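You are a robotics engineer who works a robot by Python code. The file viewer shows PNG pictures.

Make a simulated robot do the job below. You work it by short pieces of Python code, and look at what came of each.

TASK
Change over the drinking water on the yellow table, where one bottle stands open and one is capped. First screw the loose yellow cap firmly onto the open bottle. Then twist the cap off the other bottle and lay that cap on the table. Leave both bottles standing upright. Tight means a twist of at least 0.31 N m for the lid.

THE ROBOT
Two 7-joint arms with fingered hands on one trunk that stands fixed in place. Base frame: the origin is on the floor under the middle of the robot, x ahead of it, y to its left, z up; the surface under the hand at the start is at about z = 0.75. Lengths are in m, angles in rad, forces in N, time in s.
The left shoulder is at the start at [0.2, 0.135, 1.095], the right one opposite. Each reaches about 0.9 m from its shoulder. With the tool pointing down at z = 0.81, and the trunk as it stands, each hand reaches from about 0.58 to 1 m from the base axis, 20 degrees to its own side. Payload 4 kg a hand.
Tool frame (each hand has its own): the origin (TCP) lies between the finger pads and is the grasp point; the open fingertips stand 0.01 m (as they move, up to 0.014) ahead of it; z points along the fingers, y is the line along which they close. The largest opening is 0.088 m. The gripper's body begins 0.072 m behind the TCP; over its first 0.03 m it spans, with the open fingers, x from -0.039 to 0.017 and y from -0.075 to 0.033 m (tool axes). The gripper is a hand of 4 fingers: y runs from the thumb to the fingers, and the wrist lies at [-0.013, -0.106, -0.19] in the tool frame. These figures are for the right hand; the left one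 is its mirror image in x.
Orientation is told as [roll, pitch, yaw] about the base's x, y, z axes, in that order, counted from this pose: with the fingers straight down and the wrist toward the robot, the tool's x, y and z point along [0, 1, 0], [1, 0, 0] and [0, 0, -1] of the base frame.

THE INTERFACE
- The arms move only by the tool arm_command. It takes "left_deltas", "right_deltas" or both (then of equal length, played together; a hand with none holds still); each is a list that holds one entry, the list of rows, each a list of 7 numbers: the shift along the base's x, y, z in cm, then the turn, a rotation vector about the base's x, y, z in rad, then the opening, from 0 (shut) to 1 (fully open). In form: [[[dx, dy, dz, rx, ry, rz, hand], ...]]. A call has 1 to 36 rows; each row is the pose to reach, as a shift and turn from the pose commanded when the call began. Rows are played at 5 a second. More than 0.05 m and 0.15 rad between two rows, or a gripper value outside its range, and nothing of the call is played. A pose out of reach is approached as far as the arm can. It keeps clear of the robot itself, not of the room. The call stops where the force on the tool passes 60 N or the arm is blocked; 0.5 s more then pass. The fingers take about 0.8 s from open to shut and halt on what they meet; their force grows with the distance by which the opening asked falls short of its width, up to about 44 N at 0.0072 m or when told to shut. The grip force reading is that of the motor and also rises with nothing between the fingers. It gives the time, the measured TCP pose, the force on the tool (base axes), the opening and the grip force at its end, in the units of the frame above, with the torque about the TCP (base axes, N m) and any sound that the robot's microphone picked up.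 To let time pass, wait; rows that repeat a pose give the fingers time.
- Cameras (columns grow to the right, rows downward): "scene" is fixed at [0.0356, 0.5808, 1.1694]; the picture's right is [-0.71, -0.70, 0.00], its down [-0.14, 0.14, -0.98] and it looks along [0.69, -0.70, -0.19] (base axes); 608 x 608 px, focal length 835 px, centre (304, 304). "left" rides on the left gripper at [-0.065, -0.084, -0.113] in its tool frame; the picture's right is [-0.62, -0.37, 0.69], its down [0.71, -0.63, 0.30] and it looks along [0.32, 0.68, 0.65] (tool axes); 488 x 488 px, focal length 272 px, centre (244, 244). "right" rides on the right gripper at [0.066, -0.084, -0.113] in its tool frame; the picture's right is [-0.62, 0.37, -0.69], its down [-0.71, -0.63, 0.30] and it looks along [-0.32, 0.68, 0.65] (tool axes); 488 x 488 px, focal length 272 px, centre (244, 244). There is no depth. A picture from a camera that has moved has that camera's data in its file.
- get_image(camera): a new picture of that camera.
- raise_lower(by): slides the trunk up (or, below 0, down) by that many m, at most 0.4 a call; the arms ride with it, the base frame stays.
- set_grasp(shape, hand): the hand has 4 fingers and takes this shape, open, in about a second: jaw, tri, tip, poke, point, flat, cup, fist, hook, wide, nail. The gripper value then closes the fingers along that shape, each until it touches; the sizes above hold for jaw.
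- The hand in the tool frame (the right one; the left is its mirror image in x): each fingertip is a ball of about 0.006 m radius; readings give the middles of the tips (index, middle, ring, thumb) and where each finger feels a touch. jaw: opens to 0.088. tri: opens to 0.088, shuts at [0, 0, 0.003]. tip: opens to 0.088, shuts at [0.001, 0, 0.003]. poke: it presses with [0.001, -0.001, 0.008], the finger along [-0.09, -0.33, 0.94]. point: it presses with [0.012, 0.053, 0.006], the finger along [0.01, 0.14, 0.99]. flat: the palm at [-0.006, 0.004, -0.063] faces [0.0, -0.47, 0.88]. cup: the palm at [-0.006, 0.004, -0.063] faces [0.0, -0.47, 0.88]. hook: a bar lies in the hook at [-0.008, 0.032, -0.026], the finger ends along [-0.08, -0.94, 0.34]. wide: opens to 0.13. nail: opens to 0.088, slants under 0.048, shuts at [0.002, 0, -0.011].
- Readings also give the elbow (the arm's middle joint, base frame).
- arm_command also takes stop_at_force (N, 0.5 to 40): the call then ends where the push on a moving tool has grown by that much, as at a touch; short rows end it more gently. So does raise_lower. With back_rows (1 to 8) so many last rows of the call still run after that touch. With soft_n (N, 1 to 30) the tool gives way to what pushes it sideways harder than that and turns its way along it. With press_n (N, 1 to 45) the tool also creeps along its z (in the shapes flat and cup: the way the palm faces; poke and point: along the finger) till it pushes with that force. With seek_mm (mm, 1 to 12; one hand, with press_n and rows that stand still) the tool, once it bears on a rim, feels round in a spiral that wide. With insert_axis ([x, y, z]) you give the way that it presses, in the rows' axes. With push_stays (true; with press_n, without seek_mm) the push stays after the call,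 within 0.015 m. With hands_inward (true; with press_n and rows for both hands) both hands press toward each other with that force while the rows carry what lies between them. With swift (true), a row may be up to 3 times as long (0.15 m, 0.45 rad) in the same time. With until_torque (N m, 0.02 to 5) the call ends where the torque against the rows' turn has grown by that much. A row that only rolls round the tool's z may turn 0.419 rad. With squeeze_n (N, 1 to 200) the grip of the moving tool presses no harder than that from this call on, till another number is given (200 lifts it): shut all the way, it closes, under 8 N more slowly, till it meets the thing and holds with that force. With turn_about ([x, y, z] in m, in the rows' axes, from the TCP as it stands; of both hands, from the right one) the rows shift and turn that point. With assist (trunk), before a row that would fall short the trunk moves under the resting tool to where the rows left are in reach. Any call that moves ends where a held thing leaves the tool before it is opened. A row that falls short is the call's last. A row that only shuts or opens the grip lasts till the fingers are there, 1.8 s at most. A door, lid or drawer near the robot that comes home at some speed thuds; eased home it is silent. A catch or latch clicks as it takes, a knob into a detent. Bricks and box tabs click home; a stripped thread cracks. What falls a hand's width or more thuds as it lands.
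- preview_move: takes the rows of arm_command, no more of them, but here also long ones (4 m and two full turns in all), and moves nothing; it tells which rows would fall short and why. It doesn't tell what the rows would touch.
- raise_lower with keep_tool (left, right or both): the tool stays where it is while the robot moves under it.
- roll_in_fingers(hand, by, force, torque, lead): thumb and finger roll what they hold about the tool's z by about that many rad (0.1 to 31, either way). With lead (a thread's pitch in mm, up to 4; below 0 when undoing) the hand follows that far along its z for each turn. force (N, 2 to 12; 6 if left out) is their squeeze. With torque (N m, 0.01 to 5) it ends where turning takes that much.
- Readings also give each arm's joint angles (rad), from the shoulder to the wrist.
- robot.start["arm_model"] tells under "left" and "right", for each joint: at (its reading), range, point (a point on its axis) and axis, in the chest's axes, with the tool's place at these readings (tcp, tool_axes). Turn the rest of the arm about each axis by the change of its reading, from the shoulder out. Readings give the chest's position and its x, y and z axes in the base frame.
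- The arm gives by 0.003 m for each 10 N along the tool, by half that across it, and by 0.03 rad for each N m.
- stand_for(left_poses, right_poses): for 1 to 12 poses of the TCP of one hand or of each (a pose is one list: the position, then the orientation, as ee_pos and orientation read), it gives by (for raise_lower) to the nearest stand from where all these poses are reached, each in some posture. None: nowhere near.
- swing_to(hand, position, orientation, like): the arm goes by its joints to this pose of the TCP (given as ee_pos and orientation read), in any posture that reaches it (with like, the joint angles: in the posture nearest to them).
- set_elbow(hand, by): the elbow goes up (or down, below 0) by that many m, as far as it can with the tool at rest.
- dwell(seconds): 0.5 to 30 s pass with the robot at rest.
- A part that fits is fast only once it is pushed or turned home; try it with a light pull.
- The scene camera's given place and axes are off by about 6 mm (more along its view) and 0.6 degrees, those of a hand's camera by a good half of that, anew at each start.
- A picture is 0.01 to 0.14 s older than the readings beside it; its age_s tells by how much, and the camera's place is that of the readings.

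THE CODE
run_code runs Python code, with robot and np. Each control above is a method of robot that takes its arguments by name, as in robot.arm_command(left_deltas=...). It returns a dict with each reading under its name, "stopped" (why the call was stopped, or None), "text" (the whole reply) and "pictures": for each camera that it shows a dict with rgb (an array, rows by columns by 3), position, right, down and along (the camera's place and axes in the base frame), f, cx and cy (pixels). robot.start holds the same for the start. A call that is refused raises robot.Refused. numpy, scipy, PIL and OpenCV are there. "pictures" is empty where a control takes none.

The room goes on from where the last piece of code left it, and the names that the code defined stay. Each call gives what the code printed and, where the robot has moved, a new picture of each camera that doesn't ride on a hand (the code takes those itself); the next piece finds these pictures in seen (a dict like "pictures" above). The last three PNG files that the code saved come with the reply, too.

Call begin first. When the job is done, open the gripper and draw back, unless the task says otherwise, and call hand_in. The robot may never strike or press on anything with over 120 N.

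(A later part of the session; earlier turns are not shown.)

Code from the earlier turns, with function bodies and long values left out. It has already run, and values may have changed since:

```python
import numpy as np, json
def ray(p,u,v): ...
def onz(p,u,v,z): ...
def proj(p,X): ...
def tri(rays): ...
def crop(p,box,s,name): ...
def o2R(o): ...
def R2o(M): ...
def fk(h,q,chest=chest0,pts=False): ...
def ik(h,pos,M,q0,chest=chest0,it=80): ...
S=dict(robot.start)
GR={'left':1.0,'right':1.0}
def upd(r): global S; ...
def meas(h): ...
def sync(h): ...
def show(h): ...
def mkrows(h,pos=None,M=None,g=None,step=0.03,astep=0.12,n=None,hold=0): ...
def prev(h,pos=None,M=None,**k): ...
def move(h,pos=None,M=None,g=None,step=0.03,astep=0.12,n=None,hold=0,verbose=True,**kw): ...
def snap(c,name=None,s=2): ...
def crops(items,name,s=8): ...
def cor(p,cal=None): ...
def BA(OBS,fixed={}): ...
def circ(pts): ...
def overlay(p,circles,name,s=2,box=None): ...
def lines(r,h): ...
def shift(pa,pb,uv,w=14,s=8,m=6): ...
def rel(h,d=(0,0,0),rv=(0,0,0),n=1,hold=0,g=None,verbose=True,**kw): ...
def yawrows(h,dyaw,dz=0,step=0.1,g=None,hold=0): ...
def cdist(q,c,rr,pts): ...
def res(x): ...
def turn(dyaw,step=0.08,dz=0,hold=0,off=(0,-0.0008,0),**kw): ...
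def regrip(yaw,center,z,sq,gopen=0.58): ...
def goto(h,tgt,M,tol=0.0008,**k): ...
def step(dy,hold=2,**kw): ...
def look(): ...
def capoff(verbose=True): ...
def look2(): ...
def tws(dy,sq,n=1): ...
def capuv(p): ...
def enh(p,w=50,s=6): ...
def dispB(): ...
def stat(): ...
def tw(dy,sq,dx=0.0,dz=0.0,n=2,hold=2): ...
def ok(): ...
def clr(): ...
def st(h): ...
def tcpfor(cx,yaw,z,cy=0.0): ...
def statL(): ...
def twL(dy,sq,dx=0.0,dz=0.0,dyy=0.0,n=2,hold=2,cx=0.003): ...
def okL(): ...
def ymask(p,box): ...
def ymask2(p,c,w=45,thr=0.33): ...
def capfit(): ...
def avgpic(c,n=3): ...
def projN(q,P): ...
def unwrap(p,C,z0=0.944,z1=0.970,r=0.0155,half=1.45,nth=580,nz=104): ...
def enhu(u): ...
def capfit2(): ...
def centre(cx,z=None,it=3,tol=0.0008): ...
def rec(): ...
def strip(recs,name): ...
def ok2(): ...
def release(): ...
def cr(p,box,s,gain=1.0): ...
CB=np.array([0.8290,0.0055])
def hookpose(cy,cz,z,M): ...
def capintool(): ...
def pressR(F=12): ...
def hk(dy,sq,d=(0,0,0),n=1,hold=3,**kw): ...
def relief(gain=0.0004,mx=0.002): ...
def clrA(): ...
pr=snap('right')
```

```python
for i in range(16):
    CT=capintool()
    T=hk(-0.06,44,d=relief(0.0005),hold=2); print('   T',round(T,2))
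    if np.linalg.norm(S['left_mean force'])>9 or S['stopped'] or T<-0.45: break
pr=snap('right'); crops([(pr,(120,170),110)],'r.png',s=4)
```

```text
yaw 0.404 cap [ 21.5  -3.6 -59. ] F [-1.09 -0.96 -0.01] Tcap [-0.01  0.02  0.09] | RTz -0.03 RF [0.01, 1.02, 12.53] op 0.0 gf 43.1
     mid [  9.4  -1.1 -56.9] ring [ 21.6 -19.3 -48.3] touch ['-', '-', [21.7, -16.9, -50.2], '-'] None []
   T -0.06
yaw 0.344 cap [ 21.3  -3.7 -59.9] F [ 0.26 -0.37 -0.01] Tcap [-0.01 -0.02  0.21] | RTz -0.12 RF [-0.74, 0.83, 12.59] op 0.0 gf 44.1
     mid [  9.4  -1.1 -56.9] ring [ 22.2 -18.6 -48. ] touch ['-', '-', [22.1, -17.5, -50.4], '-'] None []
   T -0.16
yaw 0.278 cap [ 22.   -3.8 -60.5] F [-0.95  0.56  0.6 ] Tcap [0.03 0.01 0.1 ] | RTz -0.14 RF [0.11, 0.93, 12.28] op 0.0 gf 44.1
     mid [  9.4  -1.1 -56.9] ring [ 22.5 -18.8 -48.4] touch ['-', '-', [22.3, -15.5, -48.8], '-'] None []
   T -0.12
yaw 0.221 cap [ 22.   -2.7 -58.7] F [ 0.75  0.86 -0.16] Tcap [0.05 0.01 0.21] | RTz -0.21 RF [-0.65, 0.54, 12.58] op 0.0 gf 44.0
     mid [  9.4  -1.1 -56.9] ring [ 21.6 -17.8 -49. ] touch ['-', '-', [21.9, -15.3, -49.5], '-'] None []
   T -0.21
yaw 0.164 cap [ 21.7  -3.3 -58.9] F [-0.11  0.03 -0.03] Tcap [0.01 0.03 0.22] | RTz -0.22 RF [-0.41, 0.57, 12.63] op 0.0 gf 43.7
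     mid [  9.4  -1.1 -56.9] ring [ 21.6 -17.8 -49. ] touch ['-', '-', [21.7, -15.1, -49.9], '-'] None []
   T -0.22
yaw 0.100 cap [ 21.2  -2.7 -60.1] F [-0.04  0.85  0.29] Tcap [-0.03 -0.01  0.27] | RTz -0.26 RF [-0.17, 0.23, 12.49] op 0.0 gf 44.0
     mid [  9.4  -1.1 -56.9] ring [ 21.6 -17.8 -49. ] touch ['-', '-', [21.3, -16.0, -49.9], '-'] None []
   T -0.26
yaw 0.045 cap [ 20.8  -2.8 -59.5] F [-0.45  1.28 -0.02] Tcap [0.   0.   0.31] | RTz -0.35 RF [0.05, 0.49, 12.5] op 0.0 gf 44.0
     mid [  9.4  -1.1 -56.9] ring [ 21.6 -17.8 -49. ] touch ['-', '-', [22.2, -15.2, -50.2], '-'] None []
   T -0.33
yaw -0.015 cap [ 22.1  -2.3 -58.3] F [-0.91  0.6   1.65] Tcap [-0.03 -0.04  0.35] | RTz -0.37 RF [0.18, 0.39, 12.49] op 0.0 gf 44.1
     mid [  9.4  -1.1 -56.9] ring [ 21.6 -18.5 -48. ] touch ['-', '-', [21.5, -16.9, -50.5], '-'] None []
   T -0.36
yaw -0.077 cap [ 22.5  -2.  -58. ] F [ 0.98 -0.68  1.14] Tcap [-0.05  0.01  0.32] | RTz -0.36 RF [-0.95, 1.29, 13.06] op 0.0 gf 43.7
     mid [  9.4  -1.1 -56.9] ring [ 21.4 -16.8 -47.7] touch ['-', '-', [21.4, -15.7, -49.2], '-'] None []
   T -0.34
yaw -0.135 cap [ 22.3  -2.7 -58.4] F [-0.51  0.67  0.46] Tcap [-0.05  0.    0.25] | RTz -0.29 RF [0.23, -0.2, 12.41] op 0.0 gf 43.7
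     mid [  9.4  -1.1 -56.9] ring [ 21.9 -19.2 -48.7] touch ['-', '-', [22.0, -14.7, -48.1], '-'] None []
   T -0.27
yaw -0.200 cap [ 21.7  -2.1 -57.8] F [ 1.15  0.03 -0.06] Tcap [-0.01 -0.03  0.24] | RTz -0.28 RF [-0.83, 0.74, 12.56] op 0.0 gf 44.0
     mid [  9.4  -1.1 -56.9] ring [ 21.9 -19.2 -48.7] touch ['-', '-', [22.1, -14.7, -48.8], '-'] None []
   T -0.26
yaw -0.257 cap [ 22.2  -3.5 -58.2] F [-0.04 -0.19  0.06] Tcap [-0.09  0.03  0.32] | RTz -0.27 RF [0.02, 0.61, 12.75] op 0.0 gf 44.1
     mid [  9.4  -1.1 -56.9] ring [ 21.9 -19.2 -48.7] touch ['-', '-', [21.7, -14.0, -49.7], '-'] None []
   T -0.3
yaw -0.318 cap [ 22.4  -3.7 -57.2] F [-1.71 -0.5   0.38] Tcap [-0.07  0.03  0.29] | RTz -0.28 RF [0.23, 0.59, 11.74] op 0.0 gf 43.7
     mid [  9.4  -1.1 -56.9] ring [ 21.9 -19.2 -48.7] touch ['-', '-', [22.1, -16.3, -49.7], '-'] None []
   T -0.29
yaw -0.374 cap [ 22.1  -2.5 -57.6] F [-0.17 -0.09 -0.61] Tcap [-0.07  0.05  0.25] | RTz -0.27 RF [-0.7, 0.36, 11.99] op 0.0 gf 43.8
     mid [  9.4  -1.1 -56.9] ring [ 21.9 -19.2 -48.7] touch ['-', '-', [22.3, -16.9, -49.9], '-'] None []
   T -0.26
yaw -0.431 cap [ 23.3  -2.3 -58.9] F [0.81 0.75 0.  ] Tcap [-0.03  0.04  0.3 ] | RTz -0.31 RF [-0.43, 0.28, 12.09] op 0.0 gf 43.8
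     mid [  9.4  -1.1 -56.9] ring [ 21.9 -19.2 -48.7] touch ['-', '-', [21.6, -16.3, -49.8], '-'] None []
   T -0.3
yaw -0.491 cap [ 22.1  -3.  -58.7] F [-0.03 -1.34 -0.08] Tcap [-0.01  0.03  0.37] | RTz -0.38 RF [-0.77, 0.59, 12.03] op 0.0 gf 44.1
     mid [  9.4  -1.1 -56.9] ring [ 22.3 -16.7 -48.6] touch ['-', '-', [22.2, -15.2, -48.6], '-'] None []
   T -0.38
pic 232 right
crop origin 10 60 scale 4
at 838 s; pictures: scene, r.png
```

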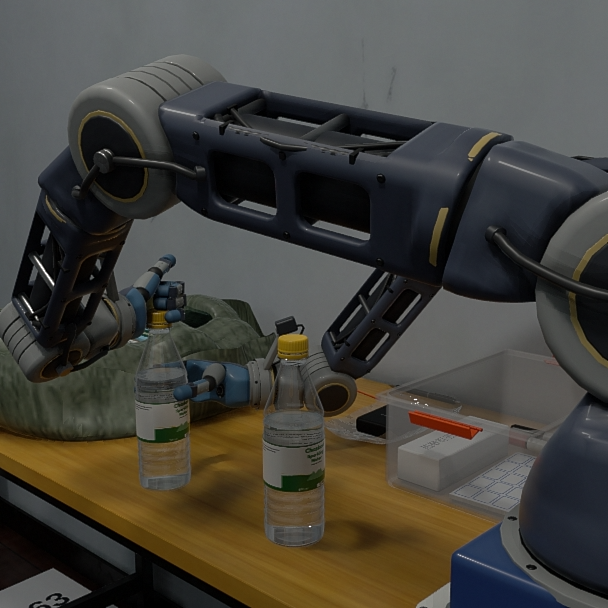

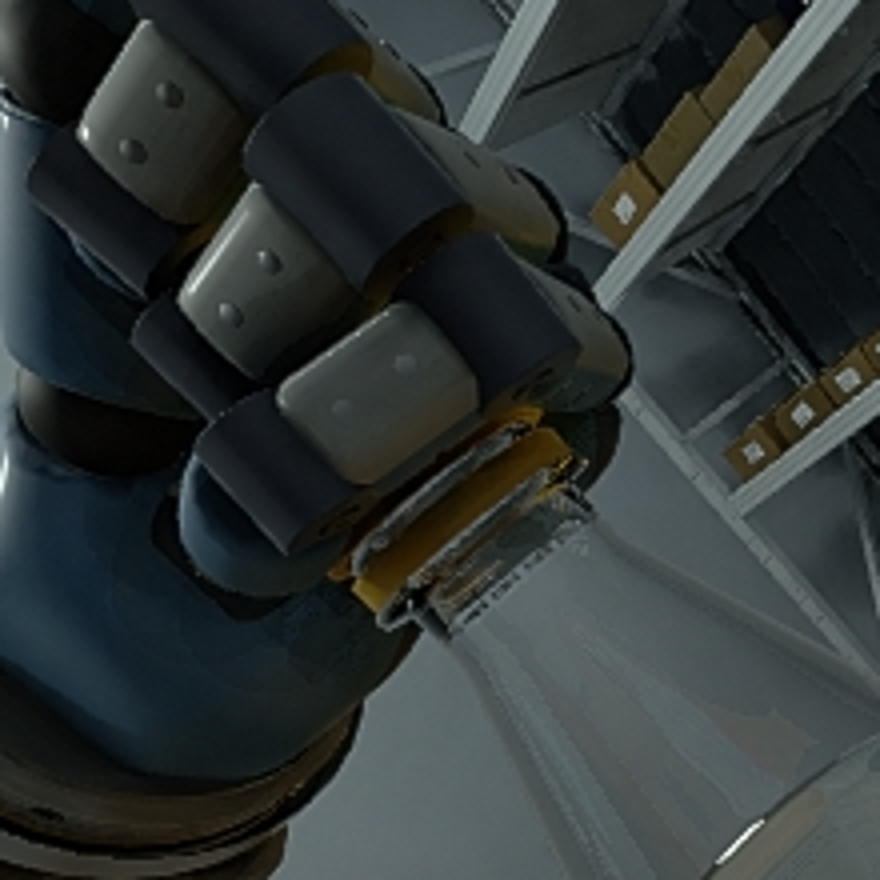

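```python
CT=capintool()
hk(0.04,44,hold=2); hk(0.04,30,hold=2); hk(0.03,20,hold=3)
print(S['left_joint angles'])
r=upd(robot.set_grasp(shape='fist',hand='left')); GR['left']=1.0; sync('left'); print(r['text'])
pr=snap('right'); crops([(pr,(120,170),110)],'r.png',s=4); pl=snap('left','l.png')
```

```text
yaw -0.463 cap [ 22.6  -3.3 -58.3] F [ 1.57 -1.35  0.31] Tcap [-0.02  0.09  0.33] | RTz -0.3 RF [-1.18, 1.15, 11.87] op 0.0 gf 44.6
     mid [  9.4  -1.1 -56.9] ring [ 22.3 -16.7 -48.6] touch ['-', '-', [22.2, -15.6, -49.3], '-'] None []
yaw -0.421 cap [ 21.8  -1.9 -58.1] F [ 2.01 -1.46 -0.2 ] Tcap [-0.02  0.07  0.2 ] | RTz -0.17 RF [-1.12, 0.94, 11.85] op 0.0 gf 30.8
     mid [  9.4  -1.1 -56.9] ring [ 22.3 -16.7 -48.6] touch ['-', '-', [21.9, -15.8, -50.3], '-'] None []
yaw -0.394 cap [ 22.6  -2.  -59.4] F [ 1.73 -1.56 -0.04] Tcap [ 0.01 -0.    0.15] | RTz -0.18 RF [-0.98, 1.09, 11.6] op 0.0 gf 21.2
     mid [  8.8  -2.4 -57. ] ring [ 21.6 -18.7 -47.6] touch ['-', '-', [21.8, -16.0, -50.1], '-'] None []
[0.253, 1.22, 0.358, 1.251, 1.45, 1.234, -0.88]
clock: 841.7
left_ee_pos: [0.8079, -0.0501, 0.9823]
left_orientation: [-1.568, 0.002, -0.4]
left_contact_force: [2.9, -0.7, -0.3]
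left_torque: [-0.08, -0.04, -0.02]
left_opening: 0.0
left_grasp_force: 0.1
left_shape: fist
left_fingertips: [[-0.0051, -0.0046, -0.0473], [0.0078, -0.0063, -0.0458], [0.0217, -0.0104, -0.0405], [-0.0192, 0.017, -0.0161]]
left_touch: [-, -, [0.0202, -0.0089, -0.0438], -]
left_joint angles: [0.253, 1.22, 0.356, 1.246, 1.447, 1.236, -0.876]
left_elbow: [0.5406, 0.2088, 1.1834]
right_ee_pos: [0.8331, 0.0051, 0.8696]
right_orientation: [1.585, -0.012, 0.1]
right_contact_force: [-2.3, 1.3, 12.7]
right_torque: [-0.02, 0.04, -0.1]
right_opening: 0.0473
right_grasp_force: 36.1
right_shape: jaw
right_fingertips: [[0.0068, 0.0276, 0.0024], [-0.008, 0.0278, 0.0029], [-0.0218, 0.0275, -0.0001], [0.0012, -0.0365, 0.0032]]
right_touch: [[0.0054, 0.0251, 0.0028], [-0.0084, 0.0256, 0.003], [-0.0218, 0.0236, -0.0001], [0.0009, -0.0347, -0.0018]]
right_joint angles: [0.396, 1.468, 0.497, 1.243, -1.58, -1.058, 1.96]
right_elbow: [0.5411, -0.258, 1.0958]
trunk travel left (down, up): [-0.545, 0.225]
chest position: [0.202, -0.0003, 1.089]
chest axes: [[1.0, 0.0, -0.0017], [0.0, 1.0, 0.0001], [0.0017, -0.0001, 1.0]]
pic 233 right
crop origin 10 60 scale 4
pic 234 left
at 842 s; pictures: scene, r.png, l.png
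```

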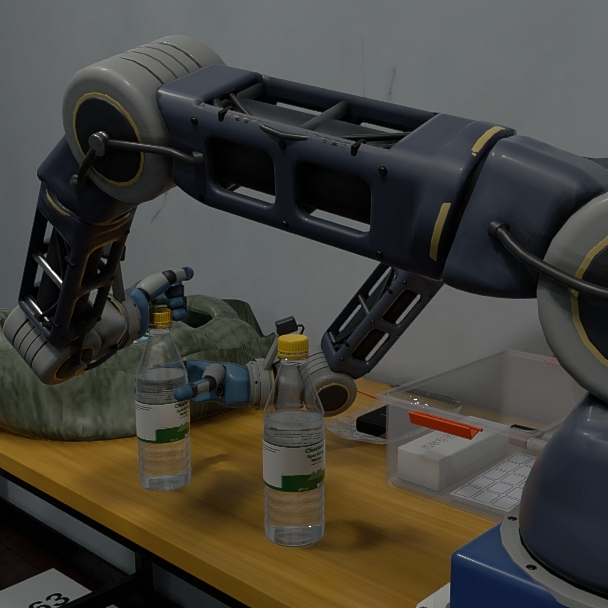

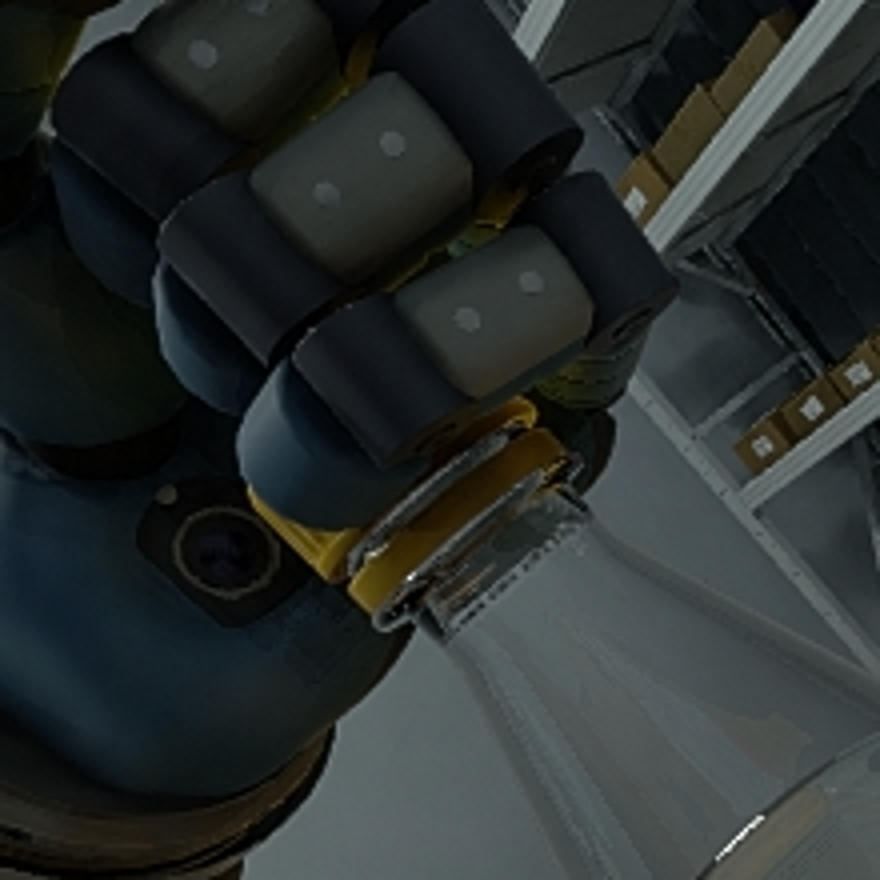

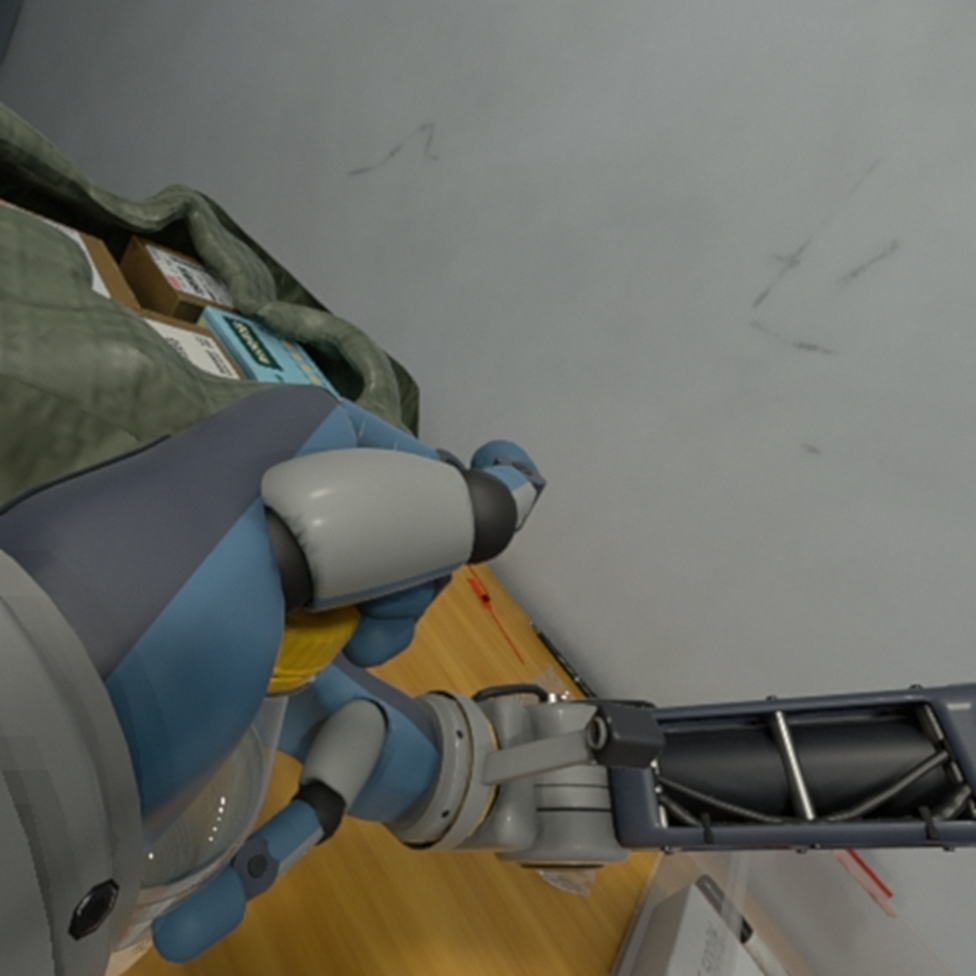

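```python
for i in range(11):
    CT=capintool()
    T=hk(0.06,44,d=relief(0.0004),hold=2); print('   T',round(T,2))
    if np.linalg.norm(S['left_mean force'])>9 or S['stopped'] or T>0.75: break
pr=snap('right'); crops([(pr,(120,170),110)],'r.png',s=4)
```

```text
yaw -0.336 cap [ 22.   -3.  -59.2] F [ 1.16 -1.53 -3.3 ] Tcap [ 0.1  -0.05  0.14] | RTz -0.16 RF [-0.39, 1.97, 11.32] op 0.0804 gf 0.1
     mid [  8.3  -6.2 -47.1] ring [ 21.2 -11.2 -43.4] touch ['-', '-', [21.8, -10.3, -45.9], '-'] None []
   T -0.15
yaw -0.282 cap [ 21.3  -3.3 -59.8] F [ 0.82 -0.95 -4.57] Tcap [ 0.12 -0.13  0.08] | RTz -0.1 RF [-0.21, 1.05, 11.18] op 0.0804 gf 0.0
     mid [  8.3  -6.2 -47.1] ring [ 19.7 -13.7 -44.8] touch ['-', '-', [19.9, -12.1, -46.8], '-'] None []
   T -0.09
yaw -0.219 cap [ 22.1  -4.4 -60.1] F [-0.02 -0.29 -5.63] Tcap [ 0.19 -0.15 -0.03] | RTz 0.01 RF [0.58, 1.36, 11.01] op 0.0804 gf 0.1
     mid [  8.3  -6.2 -47.1] ring [ 20.  -13.8 -46.4] touch ['-', '-', [19.4, -13.3, -47.5], '-'] None []
   T 0.02
yaw -0.161 cap [ 21.9  -5.3 -58.3] F [-0.25 -1.28 -3.64] Tcap [ 0.19 -0.18 -0.07] | RTz 0.04 RF [1.14, 1.71, 10.71] op 0.0804 gf 0.0
     mid [  8.3  -6.2 -47.1] ring [ 19.  -15.  -46.6] touch ['-', '-', [19.4, -13.8, -48.0], '-'] None []
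   T 0.05
yaw -0.102 cap [ 21.8  -4.6 -59.5] F [-0.08 -1.01 -3.76] Tcap [ 0.2  -0.12 -0.12] | RTz 0.11 RF [0.85, 1.27, 10.88] op 0.0804 gf 0.1
     mid [  8.3  -6.2 -47.1] ring [ 20.1 -15.1 -47.1] touch ['-', '-', [20.1, -13.0, -48.4], '-'] None []
   T 0.12
yaw -0.047 cap [ 21.8  -5.2 -60.1] F [ 0.51 -0.56 -3.97] Tcap [ 0.15 -0.21 -0.26] | RTz 0.23 RF [1.04, 1.18, 10.5] op 0.0804 gf 0.0
     mid [  8.3  -6.2 -47.1] ring [ 20.7 -15.3 -46.9] touch ['-', '-', [20.0, -14.4, -48.5], '-'] None []
   T 0.25
yaw 0.015 cap [ 21.1  -5.4 -59.5] F [-0.45  0.09 -4.24] Tcap [ 0.17 -0.17 -0.29] | RTz 0.33 RF [2.26, 1.29, 10.43] op 0.0804 gf 0.1
     mid [  8.3  -6.2 -47.1] ring [ 20.5 -16.2 -46.5] touch ['-', '-', [19.9, -14.1, -48.3], '-'] None []
   T 0.31
yaw 0.074 cap [ 20.7  -4.5 -61.1] F [-0.61 -0.44 -4.25] Tcap [ 0.15 -0.12 -0.41] | RTz 0.42 RF [1.94, 0.55, 10.04] op 0.0804 gf 0.1
     mid [  8.3  -6.2 -47.1] ring [ 20.5 -16.2 -46.5] touch ['-', '-', [20.5, -14.0, -47.5], '-'] None []
   T 0.42
yaw 0.134 cap [ 22.2  -3.7 -61.3] F [-1.94  0.34 -4.45] Tcap [ 0.14 -0.16 -0.44] | RTz 0.43 RF [3.02, 0.48, 10.1] op 0.0804 gf 0.1
     mid [  8.3  -6.2 -47.1] ring [ 20.5 -16.2 -46.5] touch ['-', '-', [20.3, -13.7, -47.5], '-'] None []
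   T 0.44
yaw 0.191 cap [ 21.7  -2.9 -59.8] F [-2.37 -0.04 -4.8 ] Tcap [ 0.16 -0.12 -0.6 ] | RTz 0.51 RF [2.93, 0.39, 9.96] op 0.0804 gf 0.0
     mid [  8.3  -6.2 -47.1] ring [ 20.5 -16.2 -46.5] touch ['-', '-', [20.6, -13.5, -48.0], '-'] None []
   T 0.56
yaw 0.247 cap [ 22.1  -3.1 -60.7] F [ 1.21 -0.27 -3.44] Tcap [ 0.16 -0.09 -0.5 ] | RTz 0.49 RF [0.06, 0.0, 10.36] op 0.0804 gf 0.0
     mid [  8.3  -6.2 -47.1] ring [ 19.9 -14.2 -44.7] touch ['-', '-', [19.8, -13.0, -47.1], '-'] None []
   T 0.49
pic 235 right
crop origin 10 60 scale 4
at 851 s; pictures: scene, r.png
```

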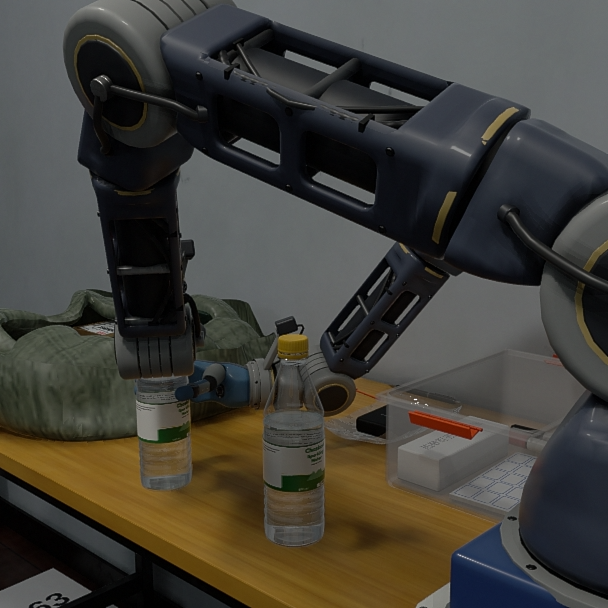

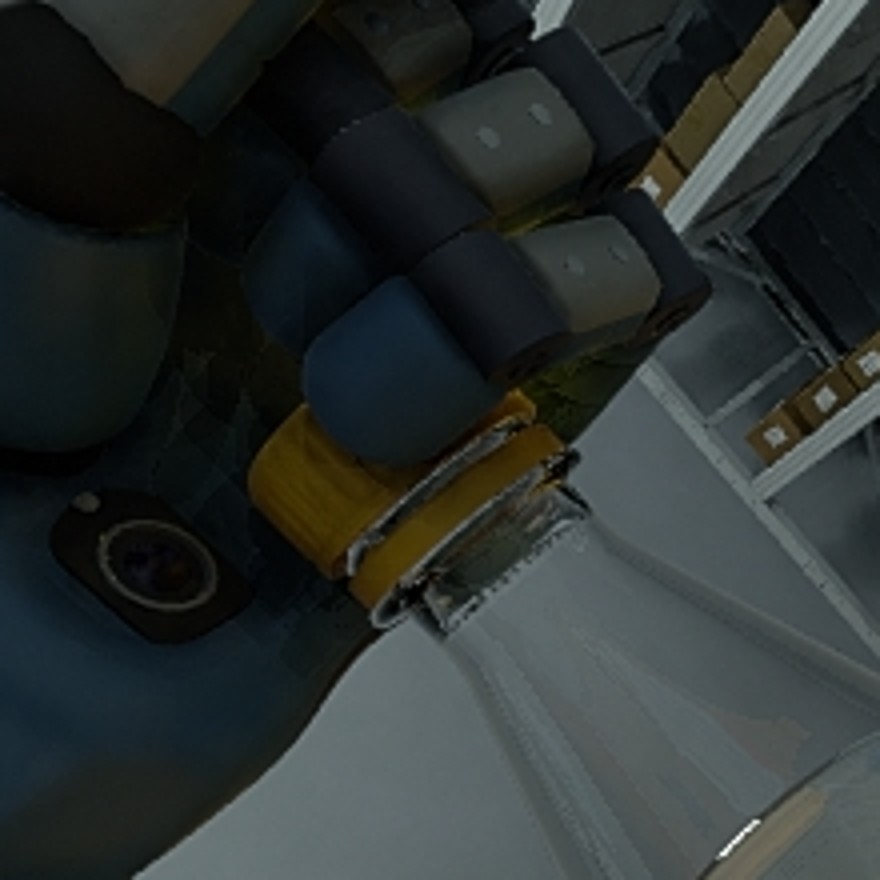

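```python
for i in range(12):
    CT=capintool()
    T=hk(0.0,44,d=np.array([0,0,-0.0015])+relief(0.0002),hold=2); print('   T',round(T,2))
    F=np.array(S['left_mean force'])
    if np.linalg.norm(F[:2])>8 or S['stopped'] or F[2]>22 or S['left_ee_pos'][2]<0.976: break
pr=snap('right'); crops([(pr,(120,170),110)],'r.png',s=4)
```

```text
yaw 0.247 cap [ 21.7  -3.3 -61.1] F [ 1.01  0.22 -2.06] Tcap [ 0.26 -0.1  -0.45] | RTz 0.45 RF [0.55, -0.52, 10.08] op 0.0804 gf 0.1
     mid [  8.3  -6.2 -47.1] ring [ 18.6 -14.3 -45.4] touch ['-', '-', [19.3, -12.9, -46.5], '-'] None []
   T 0.45
yaw 0.246 cap [ 21.4  -2.9 -59.9] F [ 1.15 -0.35  2.32] Tcap [ 0.15 -0.08 -0.43] | RTz 0.42 RF [-0.16, -0.24, 10.48] op 0.0804 gf 0.0
     mid [  8.3  -6.2 -47.1] ring [ 20.3 -14.4 -46.5] touch ['-', '-', [20.2, -12.6, -47.9], '-'] None []
   T 0.42
yaw 0.248 cap [ 20.8  -2.7 -61. ] F [ 0.57 -0.52  6.3 ] Tcap [ 0.12 -0.08 -0.36] | RTz 0.43 RF [0.33, -0.56, 10.22] op 0.0804 gf 0.1
     mid [  8.3  -6.2 -47.1] ring [ 20.4 -15.3 -46.1] touch ['-', '-', [20.2, -12.4, -48.1], '-'] None []
   T 0.39
yaw 0.249 cap [ 20.7  -3.1 -61.1] F [-0.33 -0.23  9.1 ] Tcap [ 0.12 -0.07 -0.36] | RTz 0.39 RF [0.65, -0.48, 10.27] op 0.0804 gf 0.1
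     mid [  8.3  -6.2 -47.1] ring [ 20.4 -15.3 -46.1] touch ['-', '-', [20.6, -13.3, -48.0], '-'] None []
   T 0.38
yaw 0.251 cap [ 21.1  -4.  -62.3] F [-0.16  0.19 11.18] Tcap [ 0.12 -0.07 -0.41] | RTz 0.38 RF [0.58, -0.52, 10.09] op 0.0804 gf 0.0
     mid [  8.3  -6.2 -47.1] ring [ 20.4 -15.3 -46.1] touch ['-', '-', [19.7, -14.0, -47.9], '-'] None []
   T 0.39
yaw 0.251 cap [ 20.9  -4.  -62.1] F [-0.35 -0.77 13.2 ] Tcap [ 0.16 -0.07 -0.35] | RTz 0.38 RF [0.35, -0.79, 9.51] op 0.0804 gf 0.1
     mid [  8.3  -6.2 -47.1] ring [ 20.4 -15.3 -46.1] touch ['-', [13.6, -5.9, -46.2], [19.2, -14.7, -48.4], '-'] None []
   T 0.36
yaw 0.249 cap [ 19.8  -3.6 -61.2] F [ 0.54 -0.26 15.43] Tcap [ 0.08 -0.06 -0.34] | RTz 0.43 RF [0.25, -0.78, 9.74] op 0.0804 gf 0.0
     mid [  7.8  -5.9 -48.9] ring [ 20.4 -15.3 -46.1] touch ['-', [12.9, -6.8, -46.4], [20.3, -13.9, -48.2], '-'] None []
   T 0.39
yaw 0.249 cap [ 19.6  -3.6 -61.1] F [ 0.46 -0.11 17.61] Tcap [ 0.08 -0.05 -0.35] | RTz 0.38 RF [0.07, -0.6, 9.84] op 0.0804 gf 0.0
     mid [  7.9  -6.6 -48.4] ring [ 20.4 -15.3 -46.1] touch ['-', [12.9, -4.7, -45.4], [20.4, -14.5, -47.4], '-'] None []
   T 0.37
yaw 0.252 cap [ 20.1  -4.  -62.2] F [-0.97  0.44 19.87] Tcap [ 0.08 -0.04 -0.36] | RTz 0.37 RF [0.63, -0.65, 9.4] op 0.0804 gf 0.0
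     mid [  7.9  -6.6 -48.4] ring [ 20.4 -15.3 -46.1] touch ['-', [13.1, -5.8, -46.6], [19.7, -13.8, -47.9], '-'] None []
   T 0.36
yaw 0.252 cap [ 19.8  -3.7 -62. ] F [ 0.23 -0.43 22.77] Tcap [ 0.03 -0.09 -0.38] | RTz 0.38 RF [-0.14, -0.25, 9.48] op 0.0804 gf 0.1
     mid [  7.6  -4.7 -47.9] ring [ 20.4 -15.3 -46.1] touch ['-', [12.0, -4.8, -46.0], [20.5, -13.9, -47.4], '-'] None []
   T 0.38
pic 236 right
crop origin 10 60 scale 4
at 859 s; pictures: scene, r.png
```

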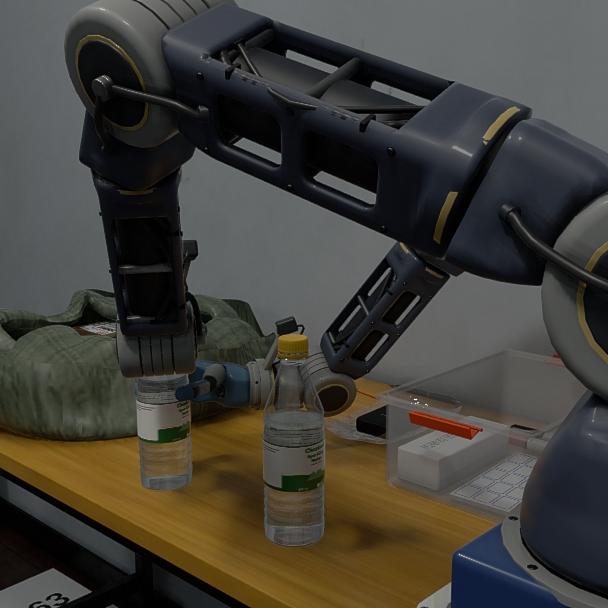

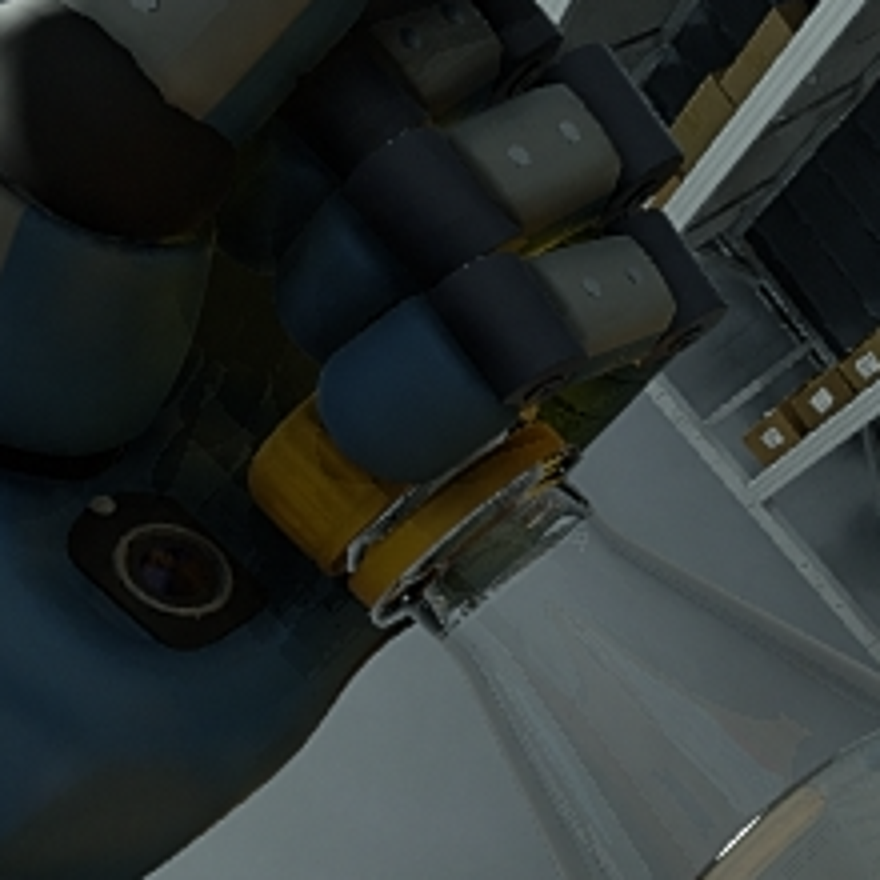

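```python
def dzfor(Ft,mx=0.003): return float(np.clip(-(Ft-S['left_mean force'][2])*0.0005,-mx,mx))
for i in range(5):
    CT=capintool()
    T=hk(0.04,44,d=np.array([0,0,dzfor(32)])+relief(0.0002),hold=2); print('   T',round(T,2),clrA()[0])
    F=np.array(S['left_mean force'])
    if np.linalg.norm(F[:2])>10 or S['stopped'] or S['left_ee_pos'][2]<0.9755 or clrA()[0]<0.103: break
pr=snap('right'); crops([(pr,(120,170),110)],'r.png',s=4)
```

```text
yaw 0.294 cap [ 18.   -3.5 -61.5] F [-2.84 -0.48 28.99] Tcap [ 0.02 -0.1  -0.47] | RTz 0.4 RF [1.92, -0.3, 9.3] op 0.0804 gf 0.1
     mid [  7.4  -5.2 -48. ] ring [ 20.4 -15.3 -46.1] touch ['-', [11.6, -6.1, -46.5], [19.6, -14.1, -47.7], '-'] None []
   T 0.43 0.127
yaw 0.334 cap [ 18.6  -3.6 -61.6] F [-2.47 -0.7  30.43] Tcap [-0.04 -0.   -0.55] | RTz 0.46 RF [2.05, -0.34, 9.44] op 0.0804 gf 0.1
     mid [  7.4  -5.2 -48. ] ring [ 20.7 -15.4 -46.8] touch ['-', [11.2, -6.0, -45.5], [19.8, -14.2, -48.5], '-'] None []
   T 0.5 0.12
yaw 0.373 cap [ 18.5  -3.  -60.3] F [-1.54 -0.9  31.81] Tcap [-0.11 -0.06 -0.52] | RTz 0.45 RF [2.2, -0.61, 9.34] op 0.0804 gf 0.1
     mid [  7.4  -5.2 -48. ] ring [ 20.7 -15.4 -46.8] touch ['-', [11.2, -6.2, -46.5], [19.6, -14.1, -48.0], '-'] None []
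   T 0.49 0.113
yaw 0.412 cap [ 17.8  -3.1 -61.7] F [-2.24 -0.07 31.89] Tcap [-0.11  0.02 -0.51] | RTz 0.48 RF [2.5, -1.03, 9.46] op 0.0804 gf 0.0
     mid [  7.4  -5.2 -48. ] ring [ 20.7 -15.4 -46.8] touch ['-', [10.6, -7.7, -46.2], [20.5, -13.5, -48.5], '-'] None []
   T 0.5 0.107
pic 237 right
crop origin 10 60 scale 4
at 862 s; pictures: scene, r.png
```

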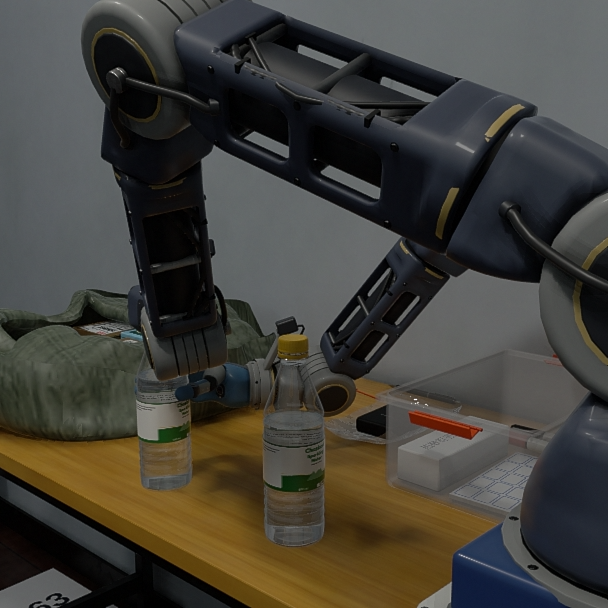

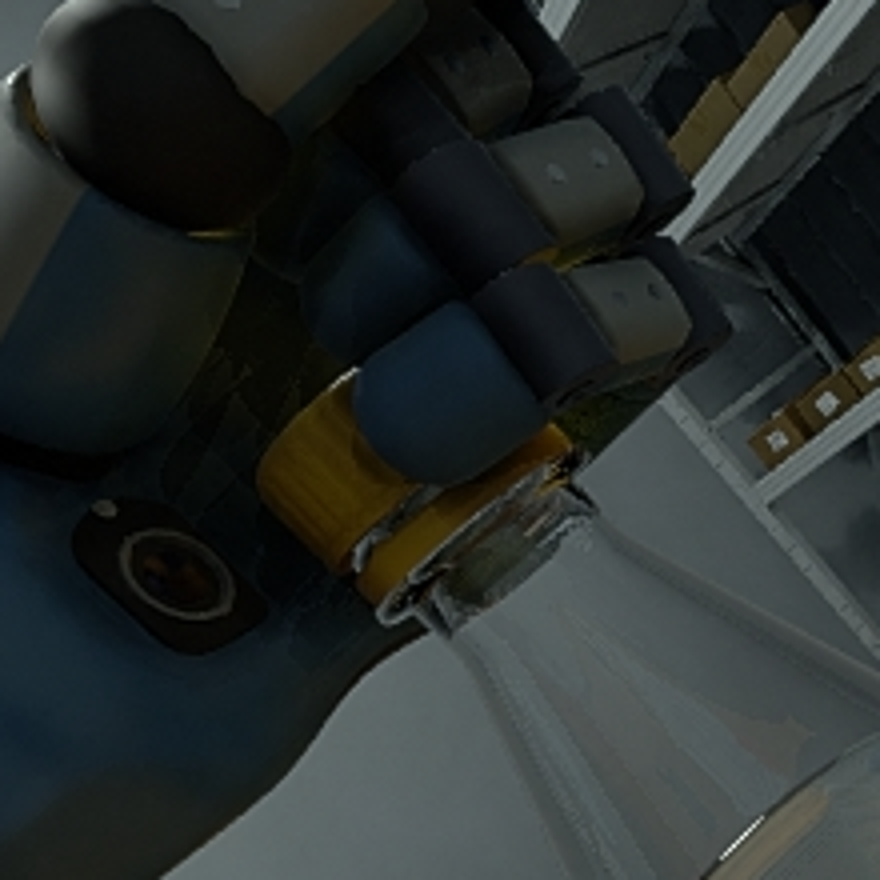

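```python
for i in range(8):
    CT=capintool()
    T=hk(-0.06,44,d=np.array([0,0,dzfor(0,0.004)])+relief(0.0003),hold=2); print('   T',round(T,2))
    F=np.array(S['left_mean force'])
    if np.linalg.norm(F[:2])>10 or S['stopped'] or T<0.06: break
for i in range(4):
    if abs(S['left_mean force'][2])<2.5: break
    hk(0,44,d=np.array([0,0,dzfor(0,0.004)])+relief(0.0003),hold=2)
pr=snap('right'); crops([(pr,(120,170),110)],'r.png',s=4)
```

```text
yaw 0.356 cap [ 18.6  -3.  -59.9] F [-0.55  0.18 25.44] Tcap [-0.15  0.02 -0.46] | RTz 0.43 RF [1.08, -0.95, 10.0] op 0.0804 gf 0.1
     mid [  7.8  -4.9 -47.8] ring [ 21.1 -14.1 -45.9] touch ['-', [11.7, -6.4, -46.1], [21.1, -12.1, -46.9], '-'] None []
   T 0.44
yaw 0.297 cap [ 18.9  -0.8 -60.7] F [ 1.45  0.89 18.07] Tcap [-0.02 -0.02 -0.31] | RTz 0.37 RF [0.07, -0.54, 10.42] op 0.0804 gf 0.0
     mid [  7.8  -4.9 -47.8] ring [ 19.9 -14.  -45.4] touch ['-', [11.4, -4.7, -45.1], [20.5, -13.7, -47.1], '-'] None []
   T 0.34
yaw 0.238 cap [ 19.2  -2.3 -60.5] F [ 1.3   0.14 10.48] Tcap [-0.11  0.   -0.15] | RTz 0.25 RF [-1.17, -0.33, 10.02] op 0.0804 gf 0.0
     mid [  8.1  -6.  -48.5] ring [ 21.5 -14.  -44.8] touch ['-', [12.4, -6.3, -46.3], [20.6, -13.0, -47.1], '-'] None []
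   T 0.2
yaw 0.183 cap [ 18.5  -1.2 -60.9] F [1.18 0.16 2.49] Tcap [ 0.02  0.02 -0.05] | RTz 0.09 RF [-1.82, -0.86, 10.49] op 0.0804 gf 0.1
     mid [  6.2  -5.3 -49.1] ring [ 19.6 -13.8 -44.8] touch ['-', '-', [20.7, -13.0, -46.9], '-'] None []
   T 0.07
yaw 0.131 cap [ 20.1  -2.4 -61.5] F [1.45 0.17 2.01] Tcap [ 0.05 -0.02  0.17] | RTz -0.02 RF [-2.01, -0.22, 9.98] op 0.0804 gf 0.0
     mid [  8.1  -5.7 -48. ] ring [ 20.5 -12.4 -45.7] touch ['-', [13.3, -6.3, -46.4], [21.1, -12.2, -46.9], '-'] None []
   T -0.09
pic 238 right
crop origin 10 60 scale 4
at 866 s; pictures: scene, r.png
```

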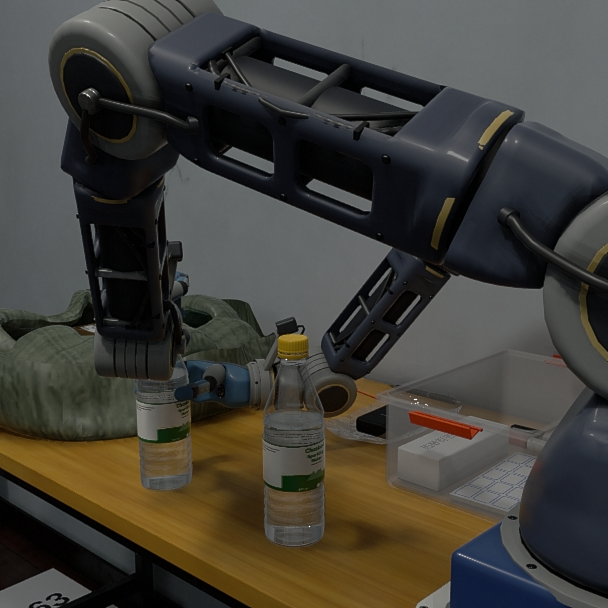

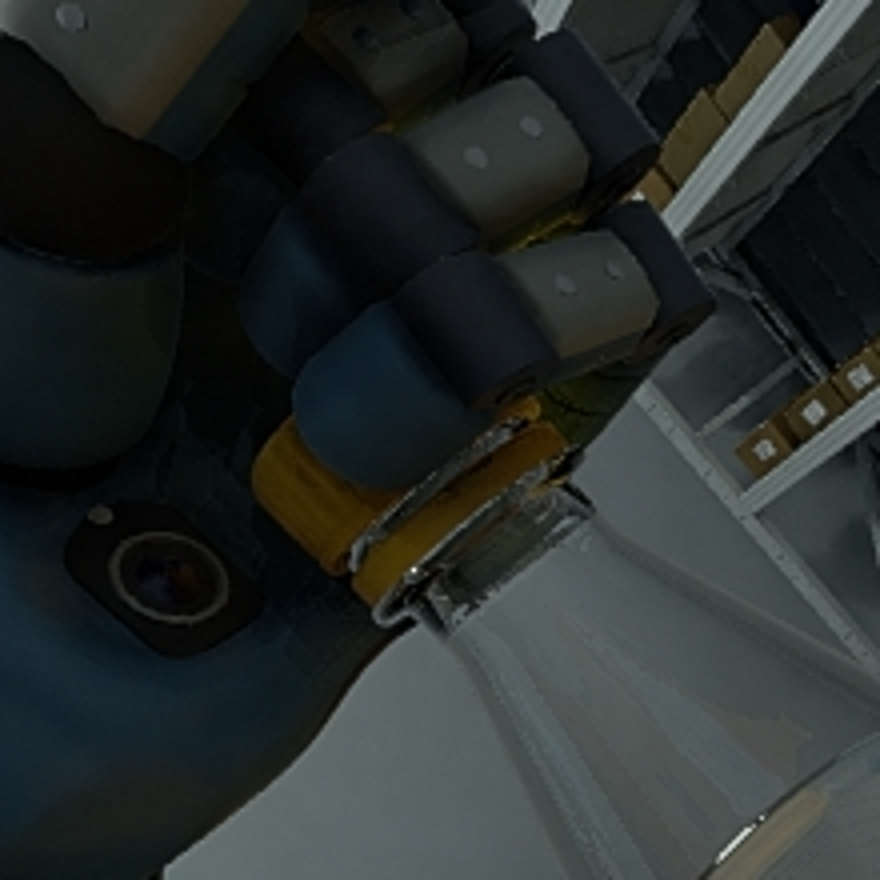

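```python
rel('right',(0,0,0.004),hold=2,g=0.0,verbose=False,squeeze_n=15.0)
rel('right',hold=2,g=0.74,verbose=False); rel('right',hold=3,g=0.9,verbose=False); st('right')
for i in range(5):
    CT=capintool()
    T=hk(-0.10,44,d=np.array([0,0,dzfor(0,0.002)])+relief(0.0003),n=2,hold=1)
    if np.linalg.norm(S['left_mean force'])>8 or S['stopped']: break
hk(0,44,hold=2)
ps=snap('scene'); pr=snap('right')
overlay(ps,[((CB[0],CB[1],0.9665),0.0155),((CB[0],CB[1],0.755),0.032)],'s.png',s=4,box=(90,270,330,510))
overlay(pr,[((CB[0],CB[1],0.9665),0.0155),((CB[0],CB[1],0.755),0.032)],'r.png')
```

```text
right pos [0.8318, 0.004, 0.8716] yaw [1.583, -0.004, 0.092] F [0.1, 0.2, -0.3] mF [-0.41, 0.0, 0.14] T [0.03, 0.0, 0.0] op 0.0793 gf 0.1 
   tips [[0.0053, 0.0458, 0.0029], [-0.009, 0.0446, 0.003], [-0.0232, 0.0454, 0.0008], [0.0002, -0.046, 0.0018]] 
    [] None
yaw 0.027 cap [ 20.   -2.7 -60.3] F [-0.02  0.14  2.02] Tcap [-0.05 -0.04 -0.01] | RTz -0.01 RF [-0.41, 0.0, 0.14] op 0.0804 gf 0.1
     mid [  8.1  -5.7 -48. ] ring [ 19.7 -13.8 -45.9] touch ['-', [12.6, -6.1, -46.8], [20.0, -12.9, -48.5], '-'] None []
yaw -0.071 cap [ 20.   -1.5 -61.5] F [-0.02  0.14  2.02] Tcap [-0.07 -0.03  0.04] | RTz -0.01 RF [-0.41, 0.0, 0.14] op 0.0804 gf 0.0
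     mid [  8.1  -5.7 -48. ] ring [ 19.7 -13.8 -45.9] touch ['-', [13.9, -4.6, -46.0], [20.4, -12.4, -48.0], '-'] None []
yaw -0.177 cap [ 20.4  -1.7 -61. ] F [-0.02  0.14  2.02] Tcap [-0.35 -0.04 -0.02] | RTz 0.03 RF [-0.41, 0.0, 0.14] op 0.0804 gf 0.1
     mid [  8.1  -5.7 -48. ] ring [ 19.7 -13.8 -45.9] touch ['-', [14.3, -5.7, -45.9], [20.3, -13.0, -48.3], '-'] None []
yaw -0.276 cap [ 22.3  -2.  -60.2] F [-0.02  0.14  2.02] Tcap [-0.39  0.04 -0.02] | RTz 0.0 RF [-0.41, 0.0, 0.14] op 0.0804 gf 0.1
     mid [  7.6  -5.9 -49.1] ring [ 19.7 -13.8 -45.9] touch ['-', [13.6, -5.9, -46.4], [20.4, -12.9, -48.2], '-'] None []
yaw -0.372 cap [ 23.5  -1.2 -59.9] F [-0.02  0.14  2.02] Tcap [-0.35  0.15  0.01] | RTz 0.02 RF [-0.41, 0.0, 0.14] op 0.0804 gf 0.0
     mid [  7.6  -5.9 -49.1] ring [ 19.7 -13.8 -45.9] touch ['-', [13.7, -5.7, -46.2], [20.4, -12.8, -48.3], '-'] None []
yaw -0.372 cap [ 23.6  -1.3 -59.6] F [-0.08  0.04 -4.13] Tcap [ 0.01  0.04 -0.03] | RTz -0.01 RF [-0.3, 0.08, -0.03] op 0.0804 gf 0.1
     mid [  7.6  -5.9 -49.1] ring [ 19.7 -13.8 -45.9] touch ['-', [14.4, -6.1, -45.5], [20.0, -12.9, -48.4], '-'] None []
pic 239 scene
pic 240 right
at 875 s; pictures: scene, s.png, r.png
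```

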